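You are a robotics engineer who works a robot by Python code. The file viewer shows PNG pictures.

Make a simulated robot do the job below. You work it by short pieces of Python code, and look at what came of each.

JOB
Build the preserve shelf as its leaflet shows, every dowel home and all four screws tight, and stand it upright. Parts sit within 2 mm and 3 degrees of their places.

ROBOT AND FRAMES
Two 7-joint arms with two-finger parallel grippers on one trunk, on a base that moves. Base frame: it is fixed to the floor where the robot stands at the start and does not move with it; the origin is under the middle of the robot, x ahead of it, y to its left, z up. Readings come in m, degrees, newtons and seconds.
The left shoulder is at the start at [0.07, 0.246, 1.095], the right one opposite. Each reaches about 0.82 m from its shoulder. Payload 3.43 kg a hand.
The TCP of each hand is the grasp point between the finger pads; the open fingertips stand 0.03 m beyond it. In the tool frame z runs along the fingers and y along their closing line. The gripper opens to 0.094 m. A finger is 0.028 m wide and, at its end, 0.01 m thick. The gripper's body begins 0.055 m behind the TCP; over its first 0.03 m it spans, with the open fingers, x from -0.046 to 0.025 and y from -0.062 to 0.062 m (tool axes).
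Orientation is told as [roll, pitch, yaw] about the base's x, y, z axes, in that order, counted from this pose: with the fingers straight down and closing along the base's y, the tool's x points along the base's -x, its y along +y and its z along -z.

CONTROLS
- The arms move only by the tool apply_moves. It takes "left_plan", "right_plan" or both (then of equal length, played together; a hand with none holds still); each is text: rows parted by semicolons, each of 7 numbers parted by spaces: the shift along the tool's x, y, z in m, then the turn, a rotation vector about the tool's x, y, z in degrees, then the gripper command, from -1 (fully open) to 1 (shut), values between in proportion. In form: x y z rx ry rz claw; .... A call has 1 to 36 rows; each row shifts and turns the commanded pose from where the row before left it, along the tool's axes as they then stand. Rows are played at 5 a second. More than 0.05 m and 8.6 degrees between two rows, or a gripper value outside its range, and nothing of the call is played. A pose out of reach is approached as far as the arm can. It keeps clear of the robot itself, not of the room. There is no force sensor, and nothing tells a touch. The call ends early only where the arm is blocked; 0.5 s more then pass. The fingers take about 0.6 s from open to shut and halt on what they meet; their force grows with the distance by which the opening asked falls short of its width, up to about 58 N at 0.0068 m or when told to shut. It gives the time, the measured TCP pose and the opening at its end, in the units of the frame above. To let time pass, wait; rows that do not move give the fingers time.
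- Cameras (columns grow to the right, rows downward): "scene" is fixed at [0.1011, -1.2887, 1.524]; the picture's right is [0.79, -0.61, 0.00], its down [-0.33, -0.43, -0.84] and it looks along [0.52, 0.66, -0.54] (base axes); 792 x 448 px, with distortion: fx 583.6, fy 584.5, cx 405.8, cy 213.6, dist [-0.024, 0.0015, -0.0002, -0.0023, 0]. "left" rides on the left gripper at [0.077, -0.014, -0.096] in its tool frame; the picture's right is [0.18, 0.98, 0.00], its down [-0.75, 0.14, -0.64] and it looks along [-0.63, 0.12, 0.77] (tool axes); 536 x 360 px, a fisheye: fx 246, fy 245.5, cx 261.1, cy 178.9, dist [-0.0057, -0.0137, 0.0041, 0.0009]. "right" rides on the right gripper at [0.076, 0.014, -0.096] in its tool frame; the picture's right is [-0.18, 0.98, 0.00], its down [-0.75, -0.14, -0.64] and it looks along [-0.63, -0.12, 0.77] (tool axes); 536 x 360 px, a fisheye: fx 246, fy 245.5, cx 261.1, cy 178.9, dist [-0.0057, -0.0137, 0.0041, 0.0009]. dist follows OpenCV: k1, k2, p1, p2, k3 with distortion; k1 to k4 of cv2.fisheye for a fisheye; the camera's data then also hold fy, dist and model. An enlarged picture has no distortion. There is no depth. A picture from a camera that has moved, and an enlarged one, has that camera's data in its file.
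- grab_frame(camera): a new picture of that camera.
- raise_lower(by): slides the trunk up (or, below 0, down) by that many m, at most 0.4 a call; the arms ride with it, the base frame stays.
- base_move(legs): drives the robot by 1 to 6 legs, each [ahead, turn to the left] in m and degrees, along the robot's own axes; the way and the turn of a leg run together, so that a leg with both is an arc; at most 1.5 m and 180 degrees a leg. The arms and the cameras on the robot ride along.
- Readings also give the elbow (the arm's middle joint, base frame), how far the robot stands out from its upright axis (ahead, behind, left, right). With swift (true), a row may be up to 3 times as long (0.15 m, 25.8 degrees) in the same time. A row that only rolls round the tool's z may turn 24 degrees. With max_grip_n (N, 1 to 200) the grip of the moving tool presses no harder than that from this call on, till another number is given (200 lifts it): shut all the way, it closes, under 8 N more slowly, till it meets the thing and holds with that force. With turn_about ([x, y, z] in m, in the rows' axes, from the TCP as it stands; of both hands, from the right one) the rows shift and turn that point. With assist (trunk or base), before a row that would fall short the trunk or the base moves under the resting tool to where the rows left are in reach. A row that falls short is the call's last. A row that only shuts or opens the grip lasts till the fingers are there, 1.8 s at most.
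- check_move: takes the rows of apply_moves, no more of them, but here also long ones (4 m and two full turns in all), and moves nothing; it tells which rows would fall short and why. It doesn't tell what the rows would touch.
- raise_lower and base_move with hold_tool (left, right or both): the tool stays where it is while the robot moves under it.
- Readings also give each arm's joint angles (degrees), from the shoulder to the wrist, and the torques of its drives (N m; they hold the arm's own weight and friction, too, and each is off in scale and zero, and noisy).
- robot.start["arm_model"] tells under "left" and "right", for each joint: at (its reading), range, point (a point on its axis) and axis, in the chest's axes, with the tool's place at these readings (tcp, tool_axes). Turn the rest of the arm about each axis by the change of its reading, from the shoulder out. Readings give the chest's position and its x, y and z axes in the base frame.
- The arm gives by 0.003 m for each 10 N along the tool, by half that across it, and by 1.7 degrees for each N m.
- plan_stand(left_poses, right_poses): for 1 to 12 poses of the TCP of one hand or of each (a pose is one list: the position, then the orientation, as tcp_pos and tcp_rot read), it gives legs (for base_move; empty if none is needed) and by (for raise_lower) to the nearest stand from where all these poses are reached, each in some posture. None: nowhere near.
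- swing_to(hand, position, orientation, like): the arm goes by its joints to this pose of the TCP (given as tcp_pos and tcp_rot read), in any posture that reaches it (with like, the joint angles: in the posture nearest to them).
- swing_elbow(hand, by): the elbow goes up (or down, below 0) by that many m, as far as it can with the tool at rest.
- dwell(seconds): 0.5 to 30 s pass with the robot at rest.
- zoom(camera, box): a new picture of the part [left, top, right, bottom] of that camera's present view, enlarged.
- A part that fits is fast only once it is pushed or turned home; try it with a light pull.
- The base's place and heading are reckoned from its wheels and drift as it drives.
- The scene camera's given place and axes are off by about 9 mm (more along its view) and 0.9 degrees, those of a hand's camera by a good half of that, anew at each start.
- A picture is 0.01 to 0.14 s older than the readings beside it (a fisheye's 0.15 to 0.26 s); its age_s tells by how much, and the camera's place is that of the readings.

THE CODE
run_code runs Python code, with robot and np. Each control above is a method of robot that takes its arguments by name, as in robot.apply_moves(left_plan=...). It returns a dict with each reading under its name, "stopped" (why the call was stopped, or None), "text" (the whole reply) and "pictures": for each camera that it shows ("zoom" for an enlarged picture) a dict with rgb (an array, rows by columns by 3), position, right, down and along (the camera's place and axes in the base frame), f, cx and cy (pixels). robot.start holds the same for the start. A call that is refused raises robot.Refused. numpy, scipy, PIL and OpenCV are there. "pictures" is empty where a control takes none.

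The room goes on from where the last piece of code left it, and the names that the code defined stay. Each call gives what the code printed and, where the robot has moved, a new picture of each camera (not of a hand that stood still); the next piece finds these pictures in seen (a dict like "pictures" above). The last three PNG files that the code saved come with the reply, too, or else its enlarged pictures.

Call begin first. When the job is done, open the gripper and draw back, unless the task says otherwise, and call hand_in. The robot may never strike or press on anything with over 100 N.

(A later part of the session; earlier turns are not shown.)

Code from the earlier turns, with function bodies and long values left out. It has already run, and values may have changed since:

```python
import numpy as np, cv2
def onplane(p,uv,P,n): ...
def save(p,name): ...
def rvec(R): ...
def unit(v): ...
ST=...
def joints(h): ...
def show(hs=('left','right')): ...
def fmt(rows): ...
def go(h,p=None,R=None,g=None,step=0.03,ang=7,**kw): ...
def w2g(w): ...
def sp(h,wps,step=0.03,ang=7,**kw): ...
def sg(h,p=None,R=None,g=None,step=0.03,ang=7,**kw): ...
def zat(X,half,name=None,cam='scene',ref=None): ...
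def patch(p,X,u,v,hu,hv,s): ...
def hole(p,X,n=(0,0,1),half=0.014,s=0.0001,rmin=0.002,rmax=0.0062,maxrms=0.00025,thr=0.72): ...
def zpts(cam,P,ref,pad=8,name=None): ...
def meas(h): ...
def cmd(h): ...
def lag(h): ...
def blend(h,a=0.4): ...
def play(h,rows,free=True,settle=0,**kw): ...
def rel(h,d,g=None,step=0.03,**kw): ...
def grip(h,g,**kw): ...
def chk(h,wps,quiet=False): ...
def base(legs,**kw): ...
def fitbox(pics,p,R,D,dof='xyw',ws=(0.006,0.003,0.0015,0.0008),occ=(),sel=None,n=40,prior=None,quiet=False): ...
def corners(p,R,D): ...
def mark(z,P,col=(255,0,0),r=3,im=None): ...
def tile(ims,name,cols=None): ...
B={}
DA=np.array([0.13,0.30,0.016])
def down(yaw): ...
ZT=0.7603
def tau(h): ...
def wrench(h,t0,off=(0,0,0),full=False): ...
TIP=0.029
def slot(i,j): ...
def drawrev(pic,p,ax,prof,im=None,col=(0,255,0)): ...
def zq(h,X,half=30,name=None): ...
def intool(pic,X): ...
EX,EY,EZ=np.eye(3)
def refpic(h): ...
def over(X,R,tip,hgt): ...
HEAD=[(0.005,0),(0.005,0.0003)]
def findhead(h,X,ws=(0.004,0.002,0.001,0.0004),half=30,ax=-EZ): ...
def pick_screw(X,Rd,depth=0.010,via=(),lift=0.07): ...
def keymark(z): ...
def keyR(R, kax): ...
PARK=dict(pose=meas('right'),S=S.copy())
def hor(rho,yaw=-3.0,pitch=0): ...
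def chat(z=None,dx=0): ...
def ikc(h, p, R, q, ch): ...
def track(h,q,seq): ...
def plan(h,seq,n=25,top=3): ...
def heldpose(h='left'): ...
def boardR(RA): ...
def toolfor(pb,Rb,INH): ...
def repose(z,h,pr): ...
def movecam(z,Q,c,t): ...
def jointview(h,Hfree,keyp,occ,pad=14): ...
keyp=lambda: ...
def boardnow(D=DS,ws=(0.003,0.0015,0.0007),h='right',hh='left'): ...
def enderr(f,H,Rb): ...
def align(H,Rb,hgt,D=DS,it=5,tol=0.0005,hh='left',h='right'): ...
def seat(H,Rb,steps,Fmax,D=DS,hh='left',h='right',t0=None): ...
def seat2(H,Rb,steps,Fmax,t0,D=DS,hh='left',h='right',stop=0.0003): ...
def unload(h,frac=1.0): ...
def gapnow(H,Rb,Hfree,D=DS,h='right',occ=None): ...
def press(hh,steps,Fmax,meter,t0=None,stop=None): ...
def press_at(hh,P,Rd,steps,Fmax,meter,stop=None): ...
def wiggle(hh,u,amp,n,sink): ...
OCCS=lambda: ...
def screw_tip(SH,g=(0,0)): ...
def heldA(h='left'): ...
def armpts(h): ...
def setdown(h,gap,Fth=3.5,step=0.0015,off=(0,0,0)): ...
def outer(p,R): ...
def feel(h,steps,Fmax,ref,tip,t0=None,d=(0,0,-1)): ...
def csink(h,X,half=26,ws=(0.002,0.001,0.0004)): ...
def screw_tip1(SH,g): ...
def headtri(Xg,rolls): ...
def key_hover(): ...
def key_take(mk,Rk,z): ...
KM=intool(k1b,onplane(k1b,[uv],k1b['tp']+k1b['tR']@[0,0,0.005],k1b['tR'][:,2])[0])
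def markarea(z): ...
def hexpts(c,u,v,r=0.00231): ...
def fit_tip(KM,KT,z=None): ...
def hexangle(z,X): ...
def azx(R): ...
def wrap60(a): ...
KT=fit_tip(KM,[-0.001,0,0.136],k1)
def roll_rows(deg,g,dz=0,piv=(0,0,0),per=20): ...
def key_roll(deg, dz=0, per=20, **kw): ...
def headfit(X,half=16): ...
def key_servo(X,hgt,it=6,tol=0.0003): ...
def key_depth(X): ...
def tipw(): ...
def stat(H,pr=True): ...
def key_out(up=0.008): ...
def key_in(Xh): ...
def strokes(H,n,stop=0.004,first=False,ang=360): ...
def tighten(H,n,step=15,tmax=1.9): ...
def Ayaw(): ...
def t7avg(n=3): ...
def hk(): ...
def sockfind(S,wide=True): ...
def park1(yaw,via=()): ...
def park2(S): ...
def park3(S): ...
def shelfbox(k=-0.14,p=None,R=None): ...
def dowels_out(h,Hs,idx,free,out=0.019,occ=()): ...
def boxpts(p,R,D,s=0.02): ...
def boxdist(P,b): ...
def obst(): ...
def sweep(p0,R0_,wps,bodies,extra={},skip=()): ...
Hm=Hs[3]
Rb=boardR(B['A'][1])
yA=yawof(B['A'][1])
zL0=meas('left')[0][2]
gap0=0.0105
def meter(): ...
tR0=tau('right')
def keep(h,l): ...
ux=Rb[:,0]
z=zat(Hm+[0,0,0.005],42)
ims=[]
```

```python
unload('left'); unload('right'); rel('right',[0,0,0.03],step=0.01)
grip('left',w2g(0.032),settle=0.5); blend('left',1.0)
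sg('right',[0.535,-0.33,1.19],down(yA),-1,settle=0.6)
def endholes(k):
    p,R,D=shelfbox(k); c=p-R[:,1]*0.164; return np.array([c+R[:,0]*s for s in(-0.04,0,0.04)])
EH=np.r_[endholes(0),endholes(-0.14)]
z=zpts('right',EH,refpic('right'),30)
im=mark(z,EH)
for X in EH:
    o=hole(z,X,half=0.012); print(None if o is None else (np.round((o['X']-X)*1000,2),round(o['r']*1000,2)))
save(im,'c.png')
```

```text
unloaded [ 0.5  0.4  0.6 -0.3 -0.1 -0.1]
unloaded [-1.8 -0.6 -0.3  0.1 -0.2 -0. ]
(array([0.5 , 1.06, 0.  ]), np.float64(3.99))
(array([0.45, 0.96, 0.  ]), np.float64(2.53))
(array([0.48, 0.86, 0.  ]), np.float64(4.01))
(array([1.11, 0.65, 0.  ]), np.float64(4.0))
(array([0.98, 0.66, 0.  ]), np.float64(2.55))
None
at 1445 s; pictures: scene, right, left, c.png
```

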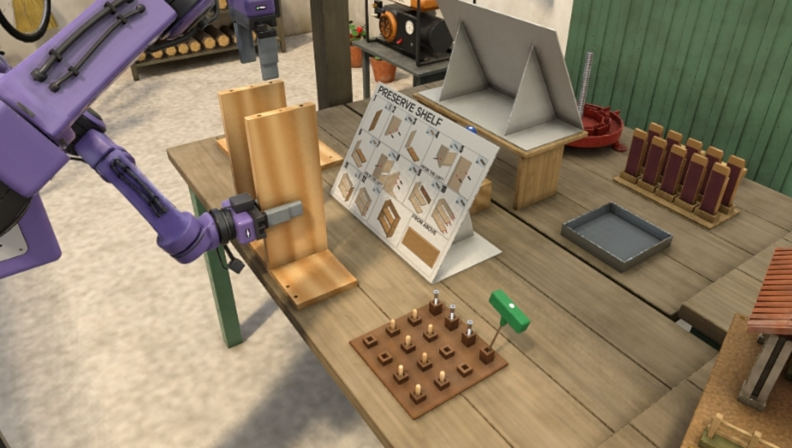

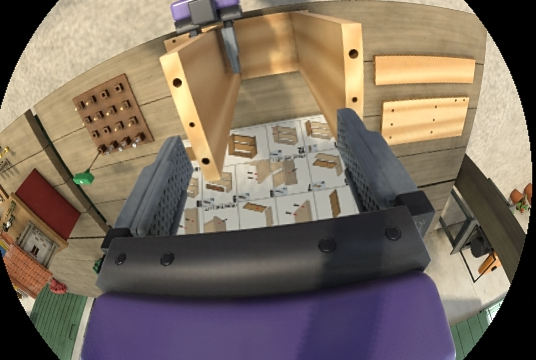

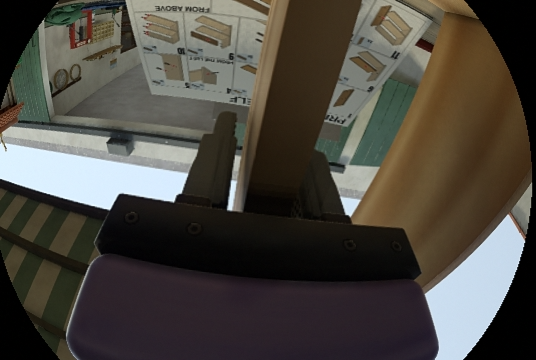

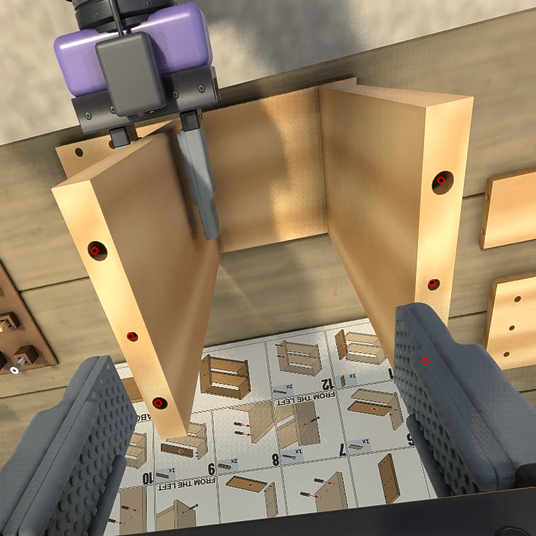

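```python
B['A']=(B['A'][0]+[0.0007,0.0008,0],B['A'][1],DA); s2=shelfbox(0)
sp('right',[(np.array([0.52,-0.45,1.22]),None),(np.array([0.47,-0.80,1.18]),down(-4))])
Rl_=hor(0,yA); z=zpts('left',corners(*s2),refpic('left'),12)
f=fitbox([z],*s2,dof='y',ws=(0.003,0.002,0.001)); t=intool(z,f[0]); print(t,rvec(z['tR']@Rl_.T))
go('left',cmd('left')[0]+z['tR']@np.array([t[0]+0.030,t[1],t[2]-0.020]),Rl_,free=False,settle=0.5)
grip('left',1,settle=0.6); pt,Rt=meas('left'); print('w',ST.r['left_width'],np.round(lag('left'),1))
def rel2(b,pt,Rt): return (Rt.T@(b[0]-pt),Rt.T@b[1],b[2])
INH=rel2(s2,pt,Rt)[:2]; INA=rel2(B['A'],pt,Rt)[:2]; BOD=[rel2(b,pt,Rt) for b in (B['A'],s2,shelfbox())]; print(INH[0],INA[0])
p,R=cmd('left'); P1=np.r_[p[:2],1.035]
W=[(P1,None),(None,hor(-90,yA)),(None,hor(-180,yA))]
sweep(P1,R,W,BOD); chk('left',W)
```

```text
fit n=106 inl=0.82 rms=0.126 sd [0.0179]
[-0.0331  0.0003  0.0177] [-0.2497  0.1667 -0.0291]
w 0.0201 [ 0.1  0.2 -0.1 -0.  -0.1  0.1]
[-0.03   -0.0009  0.0199] [0.142 0.017 0.02 ]
clear {'table': 0.031, 'key': 0.207, 'tray': 0.116, 'leaf': 0.114, 'nbr': 0.516}
every row is in reach
at 1452 s; pictures: scene, right, left, 2317_zoom.png
```

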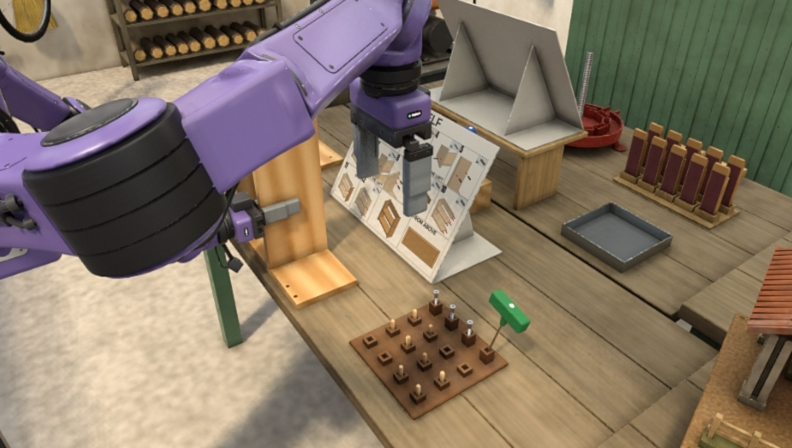

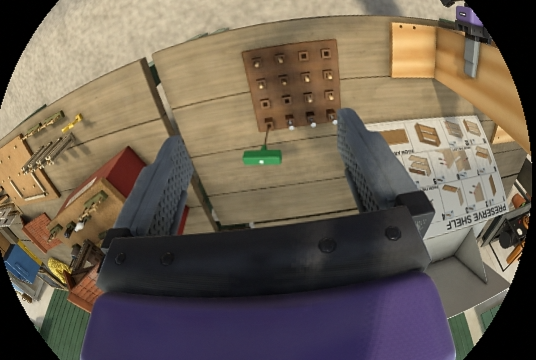

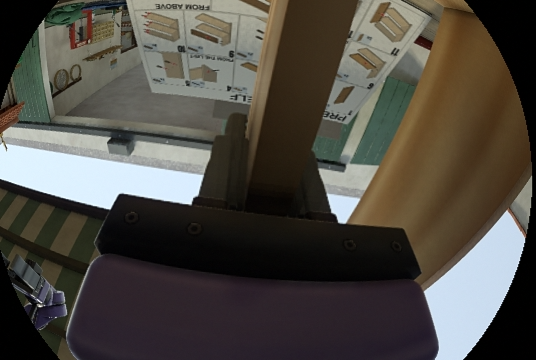

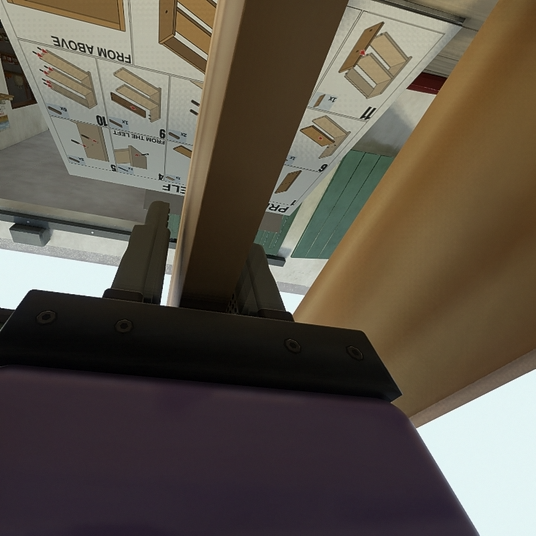

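```python
rel('left',[0,0,0.025],step=0.005,settle=0.6,free=False); print(np.round(lag('left'),1),ST.r['left_width'])
z=zat(Hm+[0,0,0.02],70); save(z,'c.png')
```

```text
[-0.8 -0.9  0.5  0.4 -0.1  0.1] 0.0201
at 1454 s; pictures: scene, left, c.png
```

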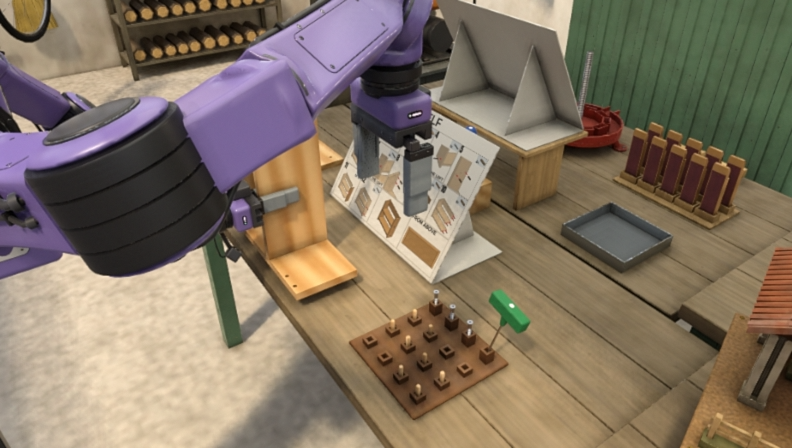

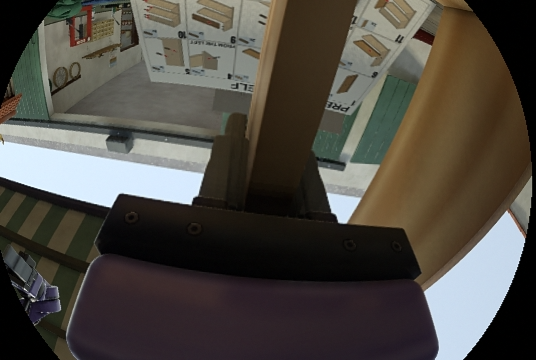

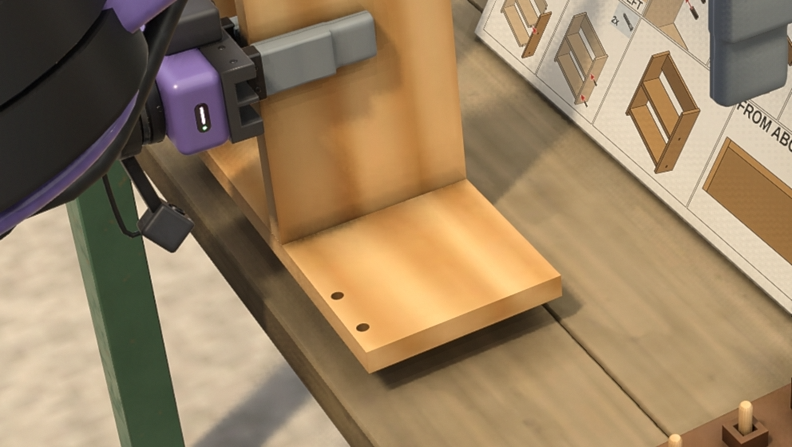

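```python
sg('left',P1+[0,0,0.005],step=0.015)
sg('left',None,hor(-90,yA),ang=5); assert not ST.bad
sg('left',None,hor(-180,yA),ang=5,settle=0.6); show(['left'])
pt,Rt=meas('left'); print([np.round((corners(pt+Rt@b[0],Rt@b[1],b[2])[:,2].min()-ZT)*1000,1) for b in BOD])
```

```text
left [0.517, -0.3864, 1.0392] [17.6, 89.8, -167.1] w 0.0201 q [24.9, 32.6, 113.2, 119.3, -74.5, 81.4, 59.0] el [0.2104, -0.0517, 1.0233]
base [0.0083, -0.4287, -1.9] chest [0.0113, -0.4265, 1.2521] t 1465.9
[np.float64(412.4), np.float64(84.7), np.float64(85.1)]
at 1466 s; pictures: scene, left
```

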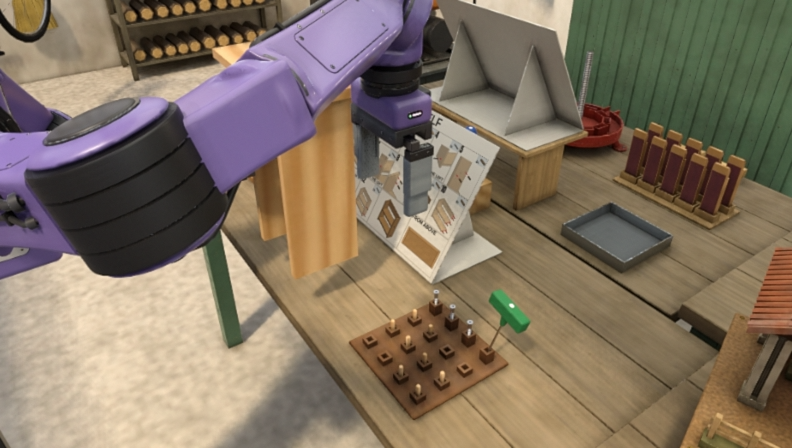

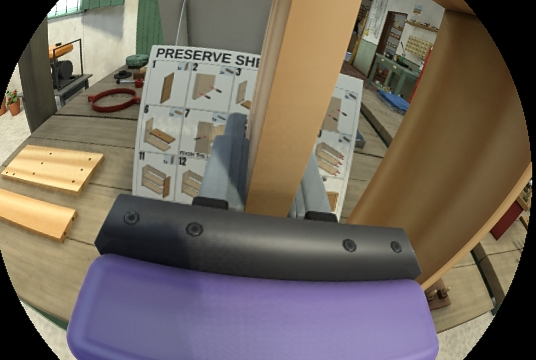

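```python
p,R=cmd('left'); sg('left',[0.517,-0.40,0.985],step=0.015,settle=0.5)
base([[0.14,0]],hold_tool='left'); show()
sg('left',[0.517,-0.40,0.985],hor(-180,yA),settle=0.5)
pt,Rt=meas('left'); g=min(corners(pt+Rt@b[0],Rt@b[1],b[2])[:,2].min() for b in BOD)-ZT; print(g)
ok=setdown('left',g-0.001,Fth=7,off=INH[0]); print(ok); show(['left'])
```

```text
base [0.1466, -0.4329, -2.0] out [0.529, 0.272, 0.451, 0.579]
left [0.514, -0.3988, 0.984] [93.4, 89.9, -91.4] w 0.0201 q [7.5, 34.0, 102.2, 124.6, -102.9, 92.5, 60.1] el [0.2736, -0.0525, 0.9987]
right [0.6099, -0.8051, 1.1829] [0.0, 0.0, -4.3] w 0.0938 q [136.3, 67.8, 55.0, 103.6, -33.6, -116.5, 72.6] el [0.3049, -0.9424, 1.3369]
base [0.1466, -0.4329, -2.0] chest [0.1498, -0.433, 1.251] t 1471.8
0.03024908678644067
   [-0.5  0.7  0.1] -0.2 z 0.9592
   [-0.3  0.1 -0.1] 0.0 z 0.9574
   [-0.2  0.2  0. ] 1.5 z 0.9545
   [-0.2  0.3 -0.1] 1.5 z 0.9530
   [-0.3  0.9  2.4] 0.0 z 0.9529
   [0.1 2.  5.6] -1.4 z 0.9528
   [-1.7  1.9 12.3] -3.3 z 0.9533
True
left [0.5174, -0.3977, 0.9538] [100.0, 89.5, -84.7] w 0.0201 q [8.9, 33.5, 100.3, 118.7, -103.9, 92.7, 65.8] el [0.275, -0.0534, 0.9977]
base [0.1466, -0.4329, -2.0] chest [0.1483, -0.432, 1.252] t 1482.7
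at 1483 s; pictures: scene, right, left
```

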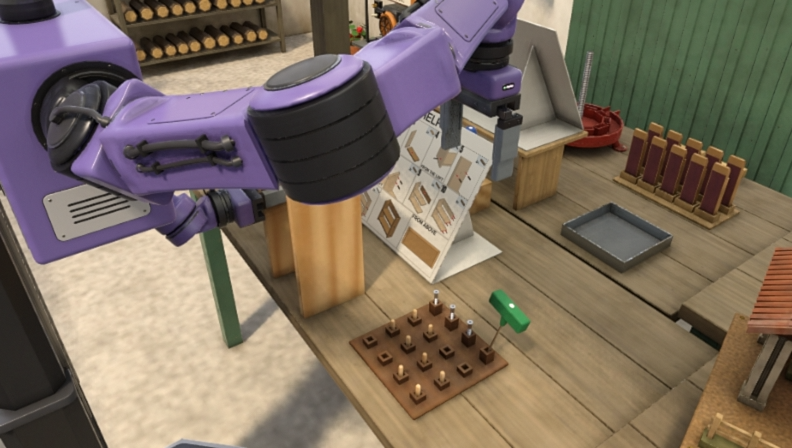

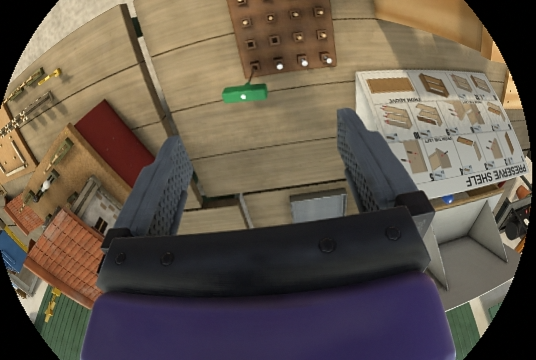

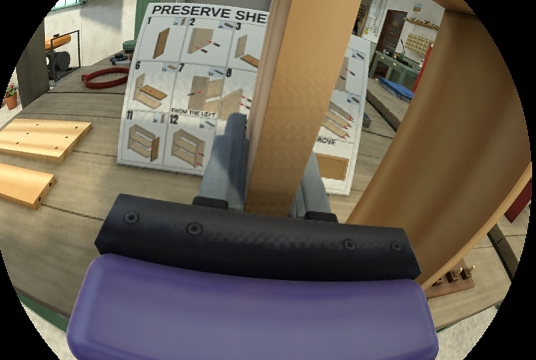

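```python
Rd=down(-3.6)
SH=pick_screw(slot(3,0),Rd,via=[(np.array([0.63,-0.74,1.0]),Rd,w2g(0.028))]); ims=list(ST.ims); print(SH)
sg('right',[0.62,-0.72,1.0],settle=0.6)
ST_=screw_tip(SH); tile(ims+ST.ims,'a.png')
```

```text
head [-0.41  0.89  0.  ] score 0.97 (98, np.float64(1.0))
head [0.09 0.05 0.  ] score 0.97 (114, np.float64(1.0))
head in tool [-0.1192 -0.2066 18.0463]
w 0.0082
w 0.0082
[-0.0001  0.      0.018 ]
tip in tool [ 0.2007 -0.3379 68.0442] (64, np.float64(0.90625))
at 1494 s; pictures: scene, right, left, a.png
```

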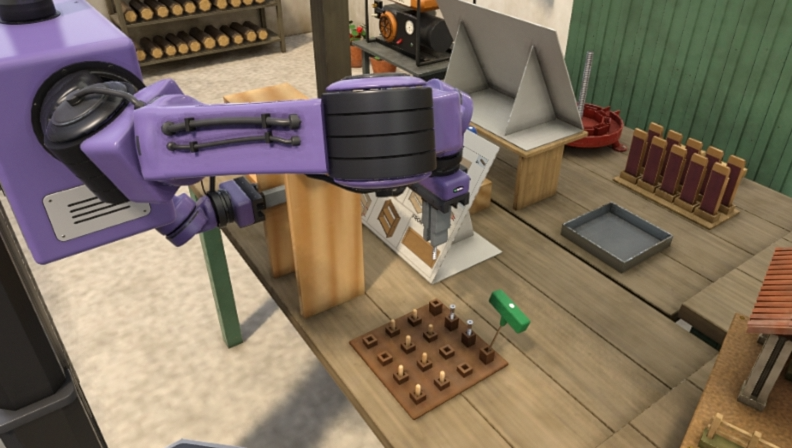

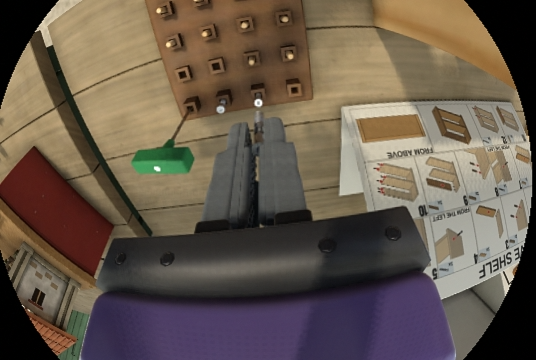

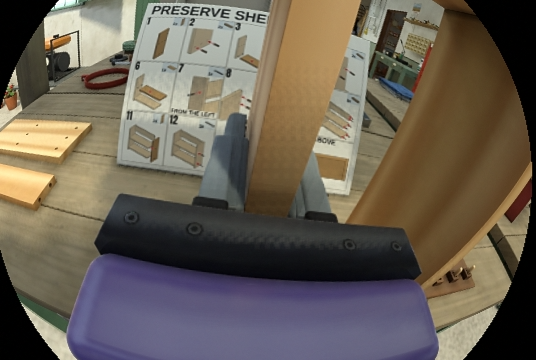

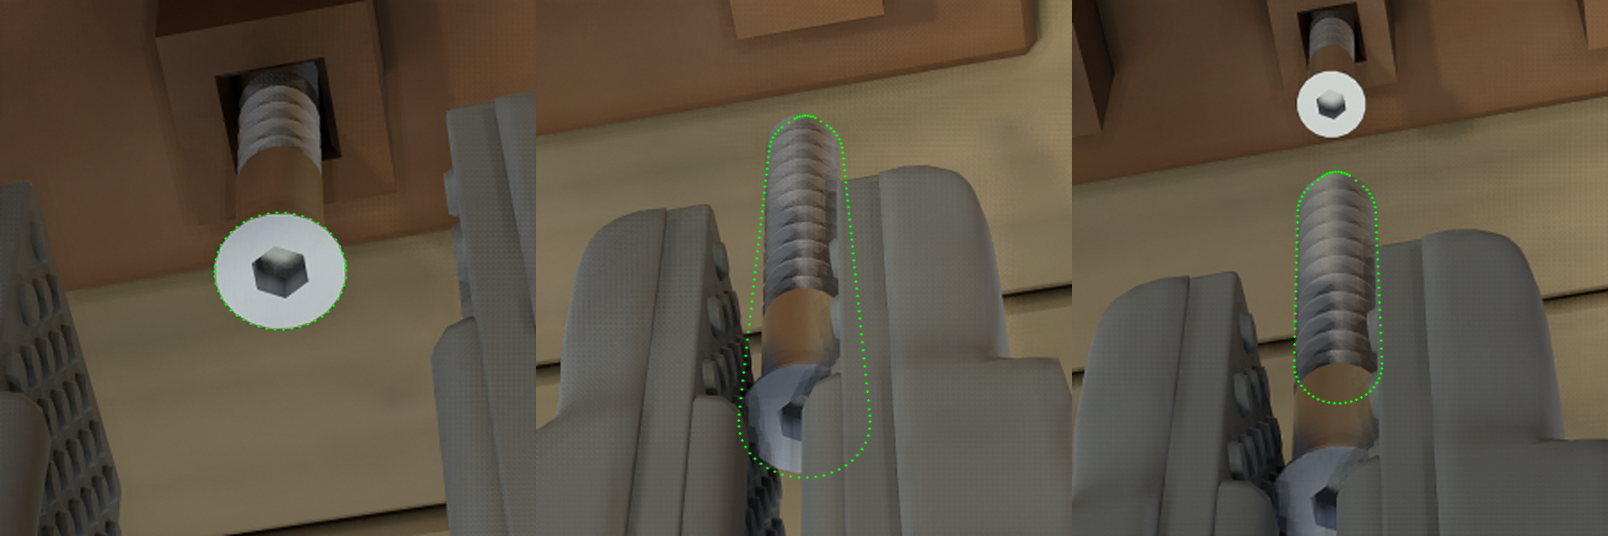

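```python
pa,Ra=heldA(); Ho=outer(pa,Ra); print(Ho); H=Ho[0].copy(); H[2]=ZT+0.344
sp('right',[(np.array([0.60,-0.70,1.23]),None),(over(H,Rd,ST_,0.05),Rd),(over(H,Rd,ST_,0.018),None,None,0.012)],settle=0.6)
o,z=csink('right',H); print(o and (o['X']-H)*1000, o and o['r']); 
if o: H=o['X']
print('tip err',(H-(z['tp']+z['tR']@ST_))*1000); save(mark(z,[H,z['tp']+z['tR']@ST_]),'c.png'); show(['right'])
```

```text
[[ 0.5374 -0.3974  1.1033]
 [ 0.5255 -0.5369  1.1045]]
csink [ 0.54 -0.06  0.  ] (46, np.float64(0.6086956521739131))
Traceback (most recent call last):
  File "code165", line 3, in <module>
    o,z=csink('right',H); print(o and (o['X']-H)*1000, o and o['r']);
                                ^^^^^^^^^^^^^^^^^^^^^
ValueError: The truth value of an array with more than one element is ambiguous. Use a.any() or a.all()
at 1500 s; pictures: scene, right, 2382_zoom.png
```

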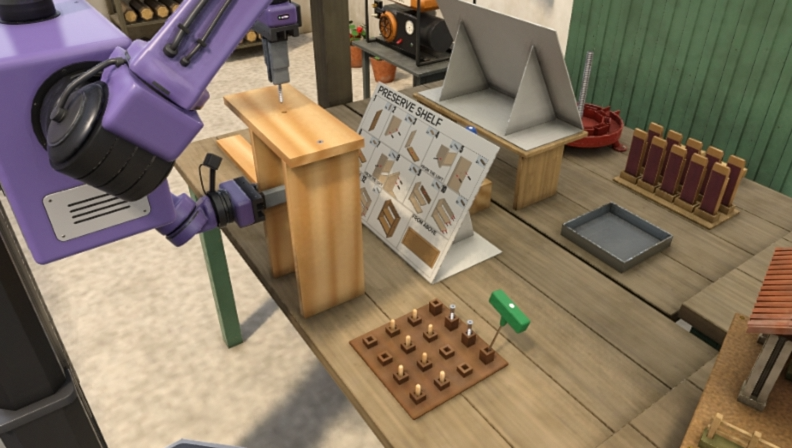

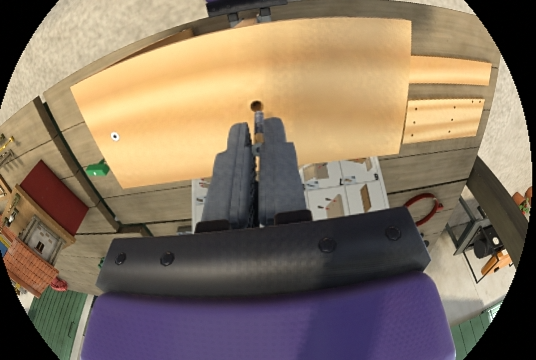

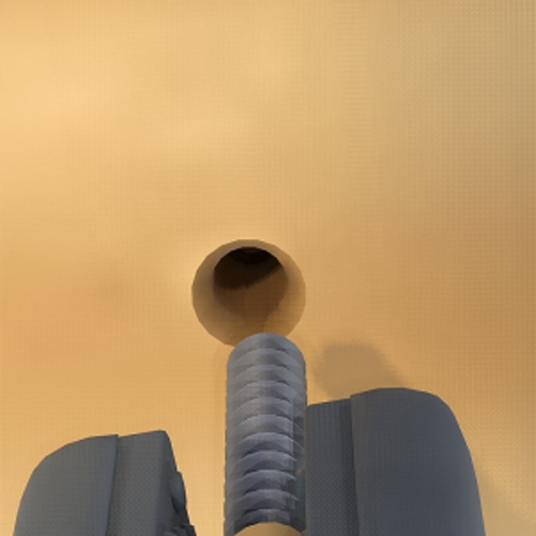

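```python
src='''
CS=[(0.0054,0),(0.0054,0.00001)]
def rimfind(h,X,r=0.0054,half=24,rng_=0.005):
    z=zq(h,X,half); s=0.0001; im,ok=patch(z,X,EX,EY,0.013,0.013,s); g=cv2.GaussianBlur(im[...,0].astype(np.float32),(0,0),1.5)
    gx=np.gradient(g,axis=1);gy=np.gradient(g,axis=0); th=np.linspace(0,2*np.pi,90,endpoint=False); n=int(rng_/s); a=np.arange(-n,n+1); A,Bq=np.meshgrid(a,a); sc=0
    for t in th:
        xs=np.round(130+A+r/s*np.cos(t)).astype(int); ys=np.round(130+Bq+r/s*np.sin(t)).astype(int)
        sc=sc+np.clip(gx[ys,xs]*np.cos(t)+gy[ys,xs]*np.sin(t),0,2.0)
    i,j=np.unravel_index(sc.argmax(),sc.shape); X1=np.array(X)+[a[j]*s,a[i]*s,0]
    print('rim',np.round((X1-X)*1000,2),'score %.2f'%(sc.max()/180)); ST.im=drawrev(z,X1,-EZ,[(r,0),(r,0.00001)]); return X1,z
'''
open('lib28.py','w').write(src); exec(src)
H,z=rimfind('right',H); print('tip err',(H-(z['tp']+z['tR']@ST_))*1000); save(ST.im,'c.png')
```

```text
rim [ 1.6 -2.5  0. ] score 0.91
tip err [  1.7642  -2.1164 -16.659 ]
at 1500 s; pictures: c.png
```

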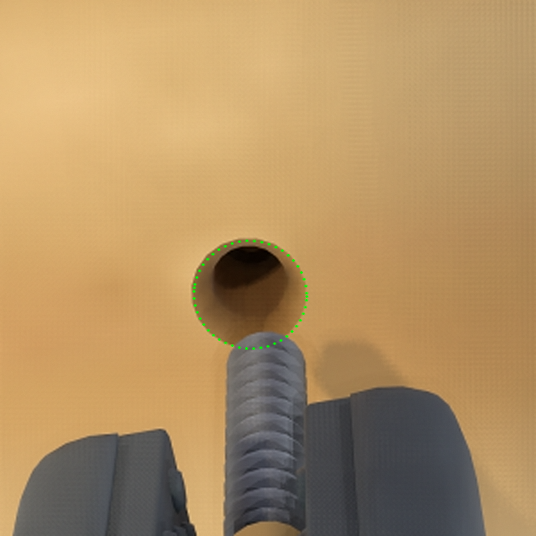

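```python
def screw_in(H,tip,hg=0.012):
    for k in range(4):
        H,z=rimfind('right',H); e=H+[0,0,hg]-(z['tp']+z['tR']@tip); print('  err',np.round(e*1000,2))
        if np.linalg.norm(e[:2])<0.0006 and abs(e[2])<0.0015: break
        if k<3: rel('right',e*(1 if k==0 else 0.8),step=0.006,free=False,settle=0.6)
    rel('right',e*[0.5,0.5,1]-[0,0,hg-0.002],step=0.005,free=False,settle=0.5)
    hit=feel('right',[0.006,0.006,0.005,0.003,0.002,0.002,0.001],3.5,H,tip); return H,hit
H,hit=screw_in(H,ST_); print(hit)
z=zat(H+[0,0,0.03],36); save(z,'c.png')
```

```text
rim [0.  0.1 0. ] score 0.91
  err [ 1.76 -2.02 -4.66]
rim [0.3 0.3 0. ] score 0.92
  err [ 0.03 -1.   -0.4 ]
rim [-1.  -0.5  0. ] score 0.91
  err [-0.81  0.98 -0.36]
rim [0.6 0.  0. ] score 0.85
  err [0.31 0.09 0.5 ]
  tip [ 0.   0.1 -5.4] F [ 0.   0.  -0.2] lag [-0.3  0.3  1.9  0.2 -0.   0.1]
  tip [ 0.3  1.  -9.8] F [ 0.5 -2.   1.2] lag [-0.4 -0.7  0.4  0.2  0.1  0.1]
  tip [  0.2   0.8 -15.9] F [ 0.1 -0.5 -0. ] lag [-0.4 -0.4  1.5  0.2  0.1  0.2]
  tip [  1.1   0.2 -18.3] F [ 0.   0.1 -0.6] lag [-1.2  0.3  0.9  0.1  0.1  0.1]
  tip [  0.6   0.6 -19.3] F [ 0.1 -0.   3.4] lag [-0.7 -0.1 -0.1  0.1  0.1  0.1]
  tip [  0.4   0.1 -19.5] F [ 0.4 -1.   9.6] lag [-0.4  0.4 -1.9  0.1  0.3  0.2]
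True
at 1512 s; pictures: scene, right, left, c.png
```

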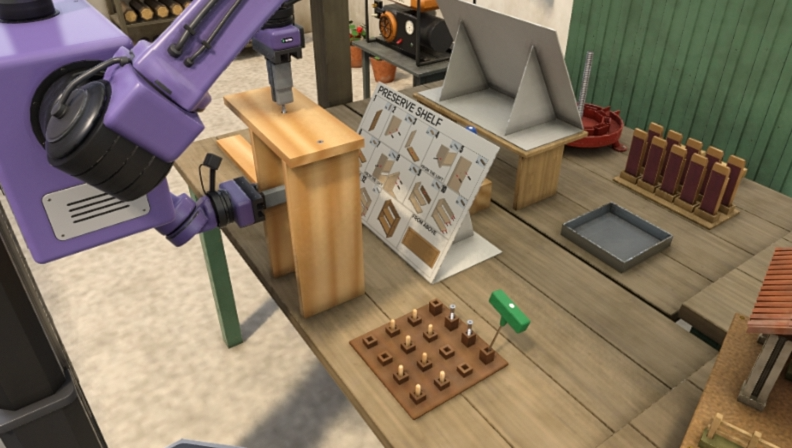

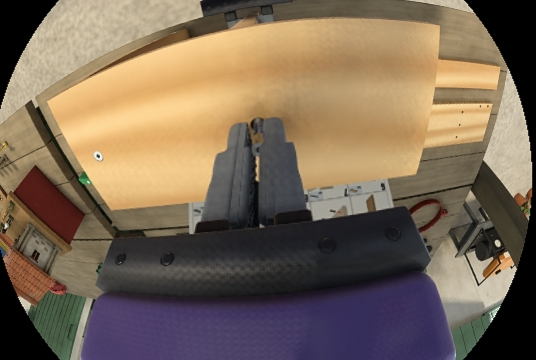

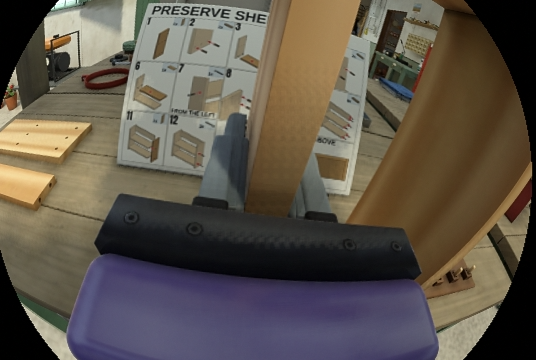

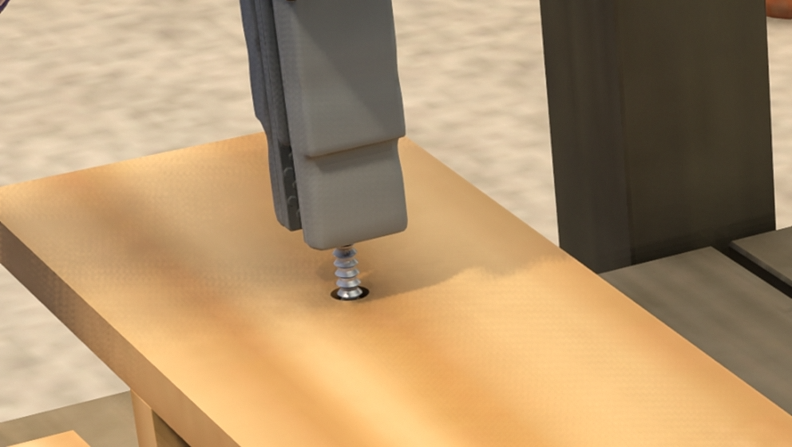

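```python
def hand_start(tip,back=180,fwd=240):
    rel('right',[0,0,0.002],free=False); play('right',roll_rows(-back,1,0,tip),free=False); assert not ST.bad
    rel('right',[0,0,-0.002],free=False); play('right',roll_rows(fwd,1,0.0012,tip,15),free=False,settle=0.5)
    print('tau7',tau('right')[6],np.round(lag('right'),1),'q7',joints('right')[6])
    l=lag('right'); rel('right',[0,0,-l[2]/1000],free=False,settle=0.5); grip('right',w2g(0.03),settle=0.5); rel('right',[0,0,0.03],step=0.01)
    play('right',roll_rows(back-fwd,ST.grip['right']),settle=0.6)
print(joints('right')); hand_start(ST_)
Xh,z=findhead('right',H+[0,0,0.030]); z2=zat(H+[0,0,0.02],30); tile([drawrev(z,Xh,-EZ,HEAD),z2['rgb']],'a.png')
```

```text
[131.    8.6  67.  101.4 -26.9 -84.2 103.8]
tau7 0.23 [ 0.3 -0.2 -0.8 -0.1 -0.1 -0.2] q7 149.1
head [1.23 0.12 0.  ] score 0.98 (98, np.float64(1.0))
at 1524 s; pictures: scene, right, left, a.png
```

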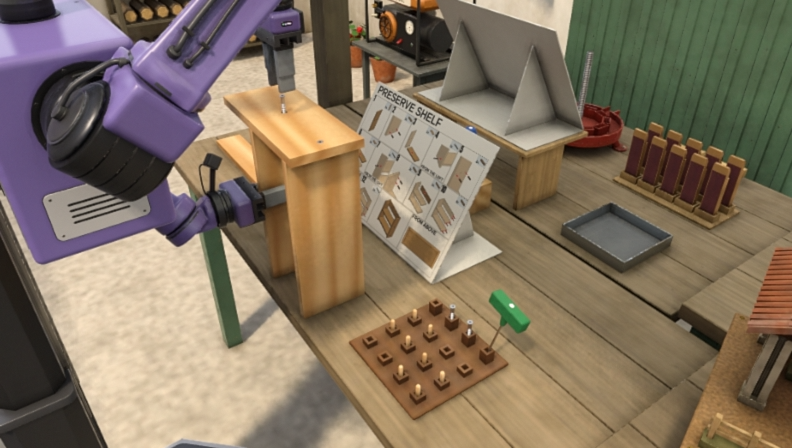

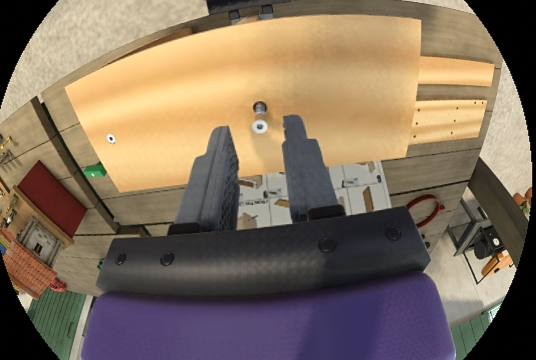

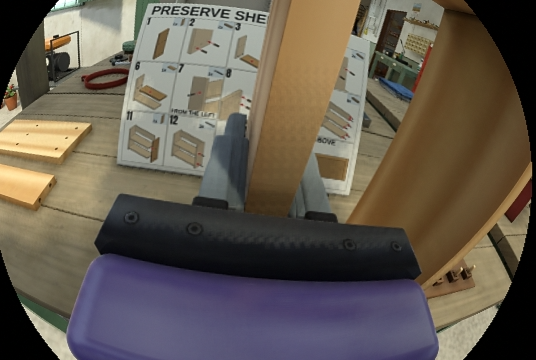

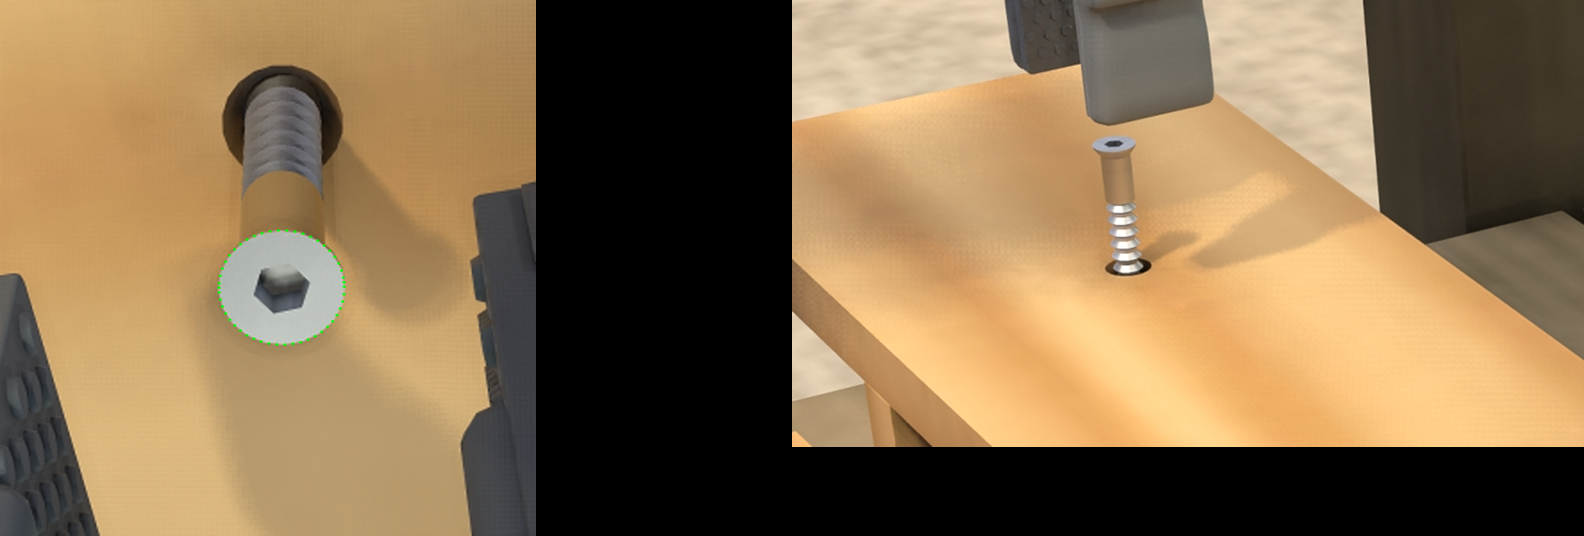

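```python
Xh,ims=headtri(Xh,[0,-90,-90]); print((Xh-H)*1000)
play('right',roll_rows(180,ST.grip['right']),settle=0.5)
sp('right',[(cmd('right')[0]+[0,0,0.04],None),(np.array([0.60,-0.74,1.22]),Rd,w2g(0.092))])
mk,Rk2,S,z=key_hover(); tile(ST.ims,'a.png')
```

```text
head [ 0. -0.  0.] score 0.99 (98, np.float64(1.0))
head [-0.59  1.18  0.  ] score 0.98 (98, np.float64(1.0))
head [-0.42  0.02  0.  ] score 0.97 (98, np.float64(1.0))
[ 0.8175  0.3631 30.7856]
fit n=101 inl=0.99 rms=0.044 sd [0.009  0.0086]
socket moved [-3.5376  0.4838  0.    ]
lean 14.4 turn from parked [-0.0336 -0.4836  0.3216]
at 1538 s; pictures: scene, right, a.png
```

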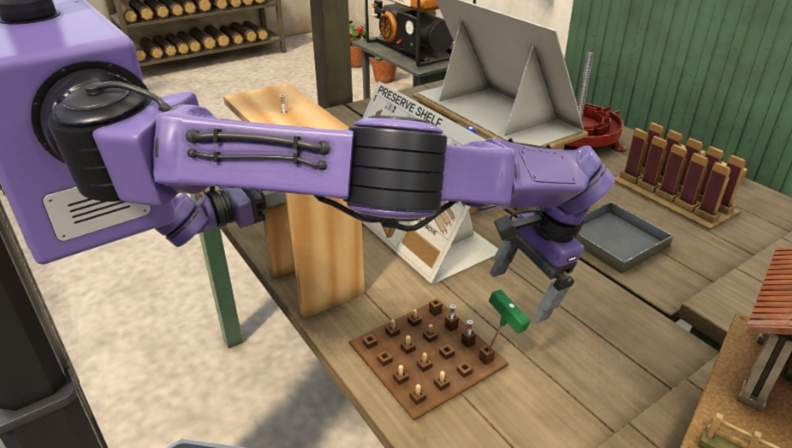

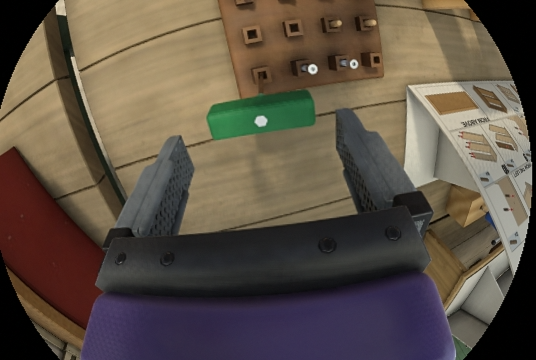

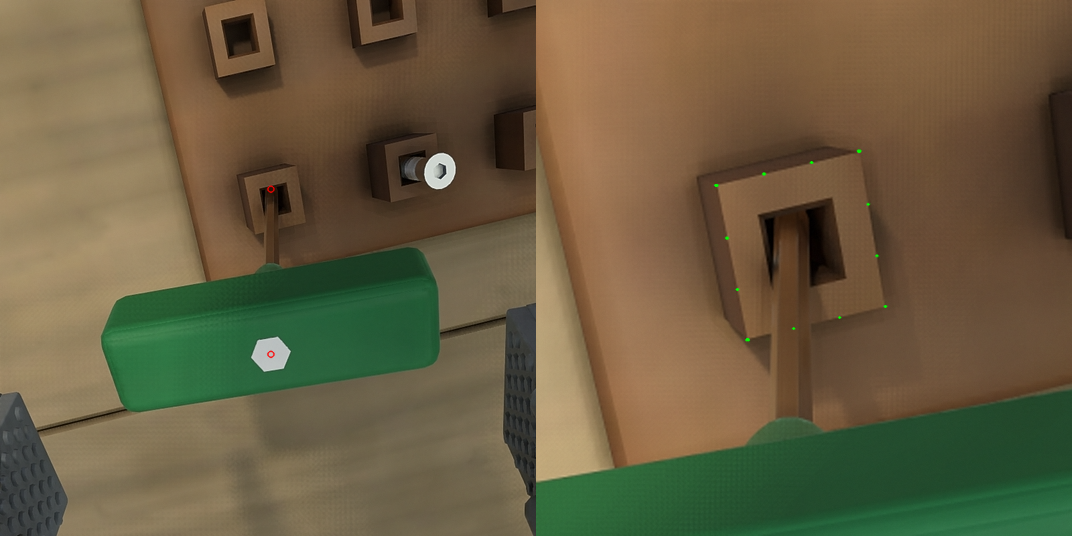

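```python
key_take(mk,Rk2,z); PARK['S']=S
sg('right',[0.62,-0.76,1.10],Rd,settle=0.6)
def key_cal():
    global KM,KT
    pt,Rt=meas('right'); z=zq('right',pt+Rt@[0,0,0.02],75); uv,G=keymark(z)
    KM=intool(z,onplane(z,uv,z['tp']+z['tR'][:,2]*0.005,z['tR'][:,2])[0]); print('KM',KM*1000)
    KT=fit_tip(KM,np.array([KM[0],KM[1],0.136])); return z
z=key_cal(); tile([mark(z,[z['tp']+z['tR']@KM]),ST.tipim],'a.png'); print(ST.r['right_width'])
```

```text
w 0.0749 [ 1.1 -0.3 -0.1  0.1  0.2 -0.1]
KM [-0.071   0.1014  5.    ]
key tip [  0.32   0.4  136.  ] inl 0.90
0.0749
at 1547 s; pictures: scene, right, a.png
```

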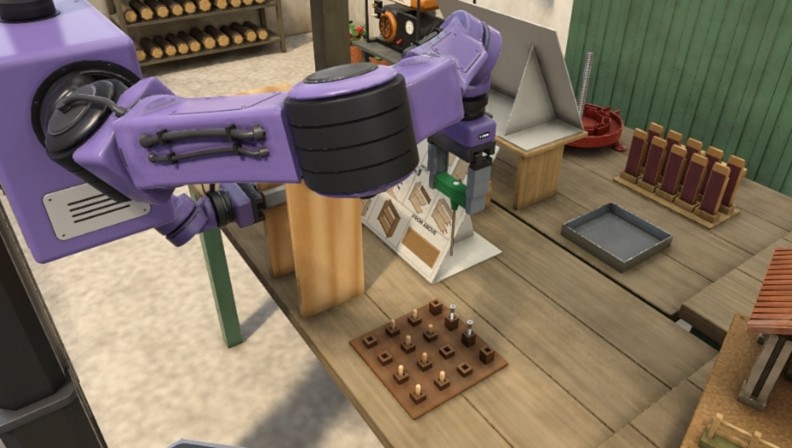

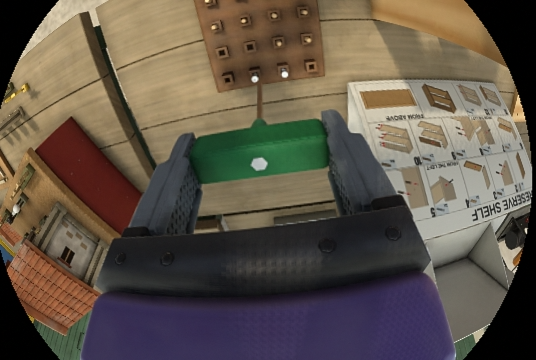

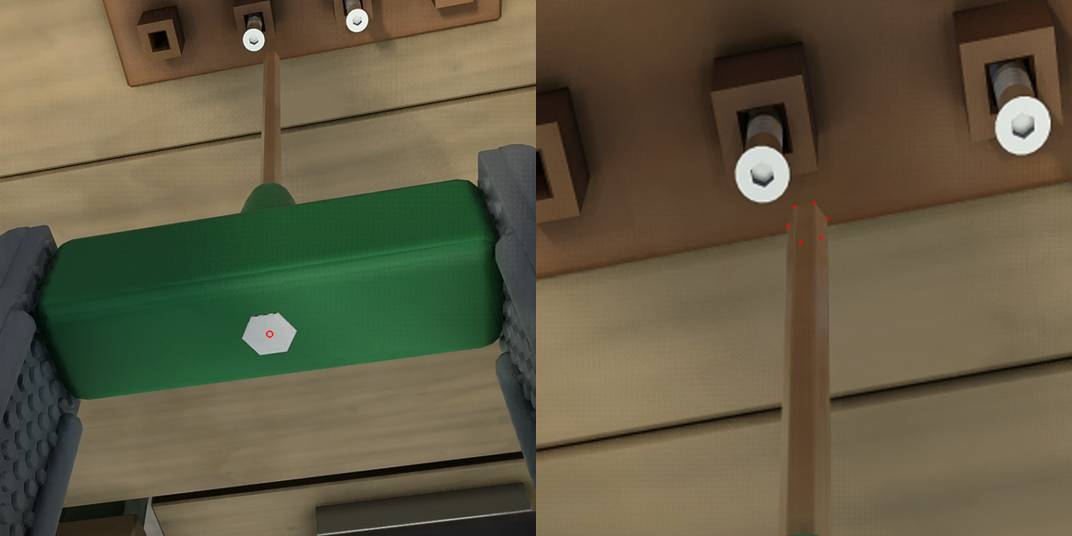

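```python
Rk=keyR(Rd,unit(KT-KM))
sp('right',[(np.array([0.58,-0.68,1.32]),Rk),(over(Xh,Rk,KT,0.045),Rk),(over(Xh,Rk,KT,0.022),None,None,0.012)],settle=0.6); show(['right'])
p_,z=findhead('right',Xh); ha=hexangle(z,p_); print('hex',ha,'tool',azx(z['tR']),wrap60(ha-azx(z['tR'])))
e=p_+[0,0,0.008]-(z['tp']+z['tR']@KT); print(e*1000); save(drawrev(z,p_,-EZ,HEAD),'c.png')
```

```text
right [0.5383, -0.3989, 1.2935] [-0.1, 0.0, -3.6] w 0.0749 q [144.7, 7.9, 69.6, 88.4, -3.2, -103.6, 102.1] el [0.3847, -0.6983, 1.4853]
base [0.1466, -0.4329, -2.0] chest [0.1485, -0.431, 1.2527] t 1552.2
head [-0.13  0.31  0.  ] score 0.89 (47, np.float64(0.9787234042553191))
hex 0.0 tool 176.35081316268156 3.649186837318439
[  1.3724  -0.8896 -14.5976]
at 1552 s; pictures: scene, right, c.png
```

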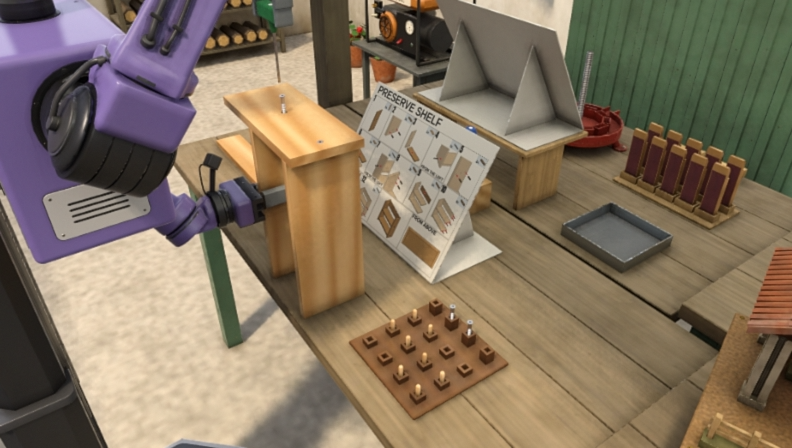

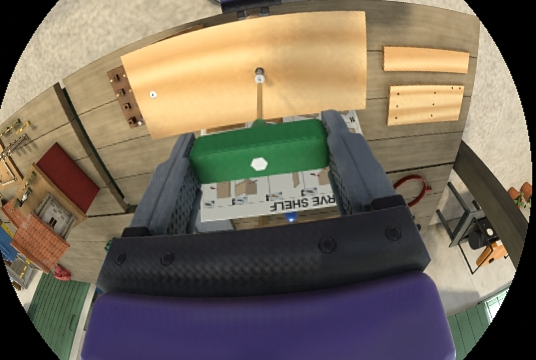

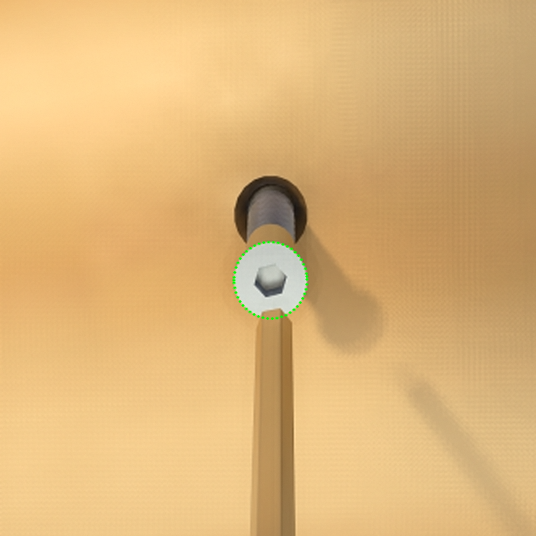

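```python
rel('right',e,step=0.006,free=False)
a=-wrap60(ha-azx(z['tR']))
for back in (300,240):
    rows=roll_rows(a-back,1,0,KT,24)+roll_rows(360 if back==300 else 300,1,0.003,KT,24)
    print(back,robot.check_move(right_plan=fmt(rows))['text'])
key_roll(a-240,per=24,settle=0.6); show(['right'])
ok=key_in(p_); print(ok); stat(H); save(ST.z,'c.png')
```

```text
300 every row is in reach
240 every row is in reach
right [0.5405, -0.4007, 1.2777] [0.3, 0.1, -120.0] w 0.0749 q [107.3, 9.3, 107.8, 90.5, -17.0, -141.5, -99.9] el [0.4806, -0.7094, 1.3484]
base [0.1466, -0.4329, -2.0] chest [0.1502, -0.4314, 1.2519] t 1556.5
  in: tries 4 err [ 0.29  0.3  -0.19] F 2.8 dz -5.1 depth 2.9 True
True
  q7 -100 tau7 0.07 head 29.4 lag [ 0.2  1.1 -2.9 -0.1  0.4  0.1] depth [ 2.9 -0.1] Llag [-1.  -1.4 -4.2  0.3  0.2  0.1]
at 1563 s; pictures: scene, right, c.png
```

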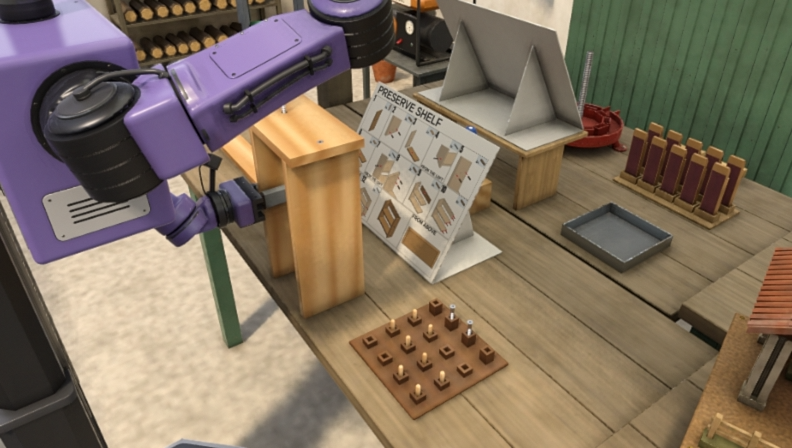

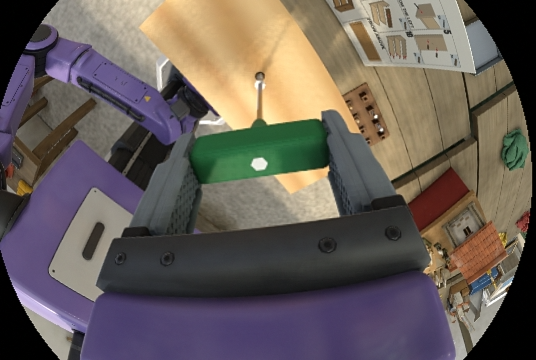

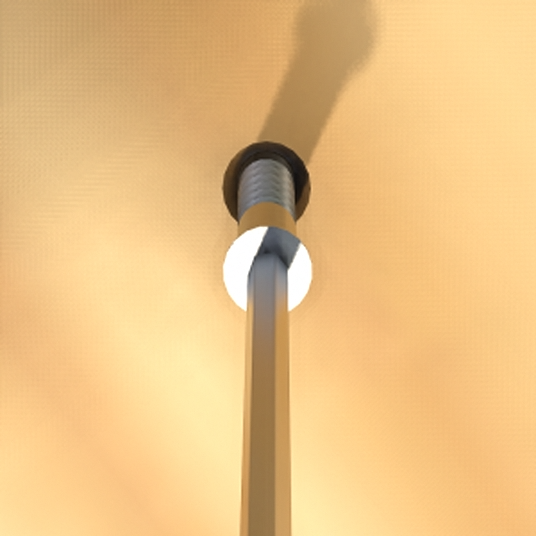

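```python
key_roll(300,0.0028*300/360,per=15,settle=0.5); stat(H)
r=strokes(H,3,stop=0.003); print(r); save(ST.z,'c.png')
```

```text
q7 139 tau7 0.33 head 26.6 lag [ 0.   0.3 -2.4 -0.1  0.3 -0.8] depth [ 2.9 -0.1] Llag [-1.1 -1.5 -4.1  0.3  0.2  0.1]
  in: tries 4 err [-0.21  0.24 -0.41] F 5.3 dz -2.9 depth 2.8 True
  q7 136 tau7 0.35 head 24.0 lag [-0.4 -0.5 -3.5  0.2  0.2 -0.9] depth [ 2.9 -0.1] Llag [-0.2 -2.1 -4.1  0.3  0.2  0.1]
  in: tries 1 err [ 0.41  0.01 -0.65] F 8.5 dz -3.1 depth 2.8 True
  q7 134 tau7 0.50 head 20.3 lag [-0.1  0.  -2.3  0.3  0.2 -0.9] depth [ 3.  -0.2] Llag [ 0.1 -1.7 -4.3  0.3  0.3  0.4]
  in: tries 3 err [-0.07  0.14  0.49] F 4.8 dz -2.8 depth 2.8 True
  q7 134 tau7 0.61 head 17.8 lag [ 0.1 -0.1 -3.9  0.1  0.1 -1. ] depth [ 3.  -0.2] Llag [-0.1 -1.4 -3.7  0.2  0.3  0.2]
more
at 1618 s; pictures: scene, right, left, c.png
```

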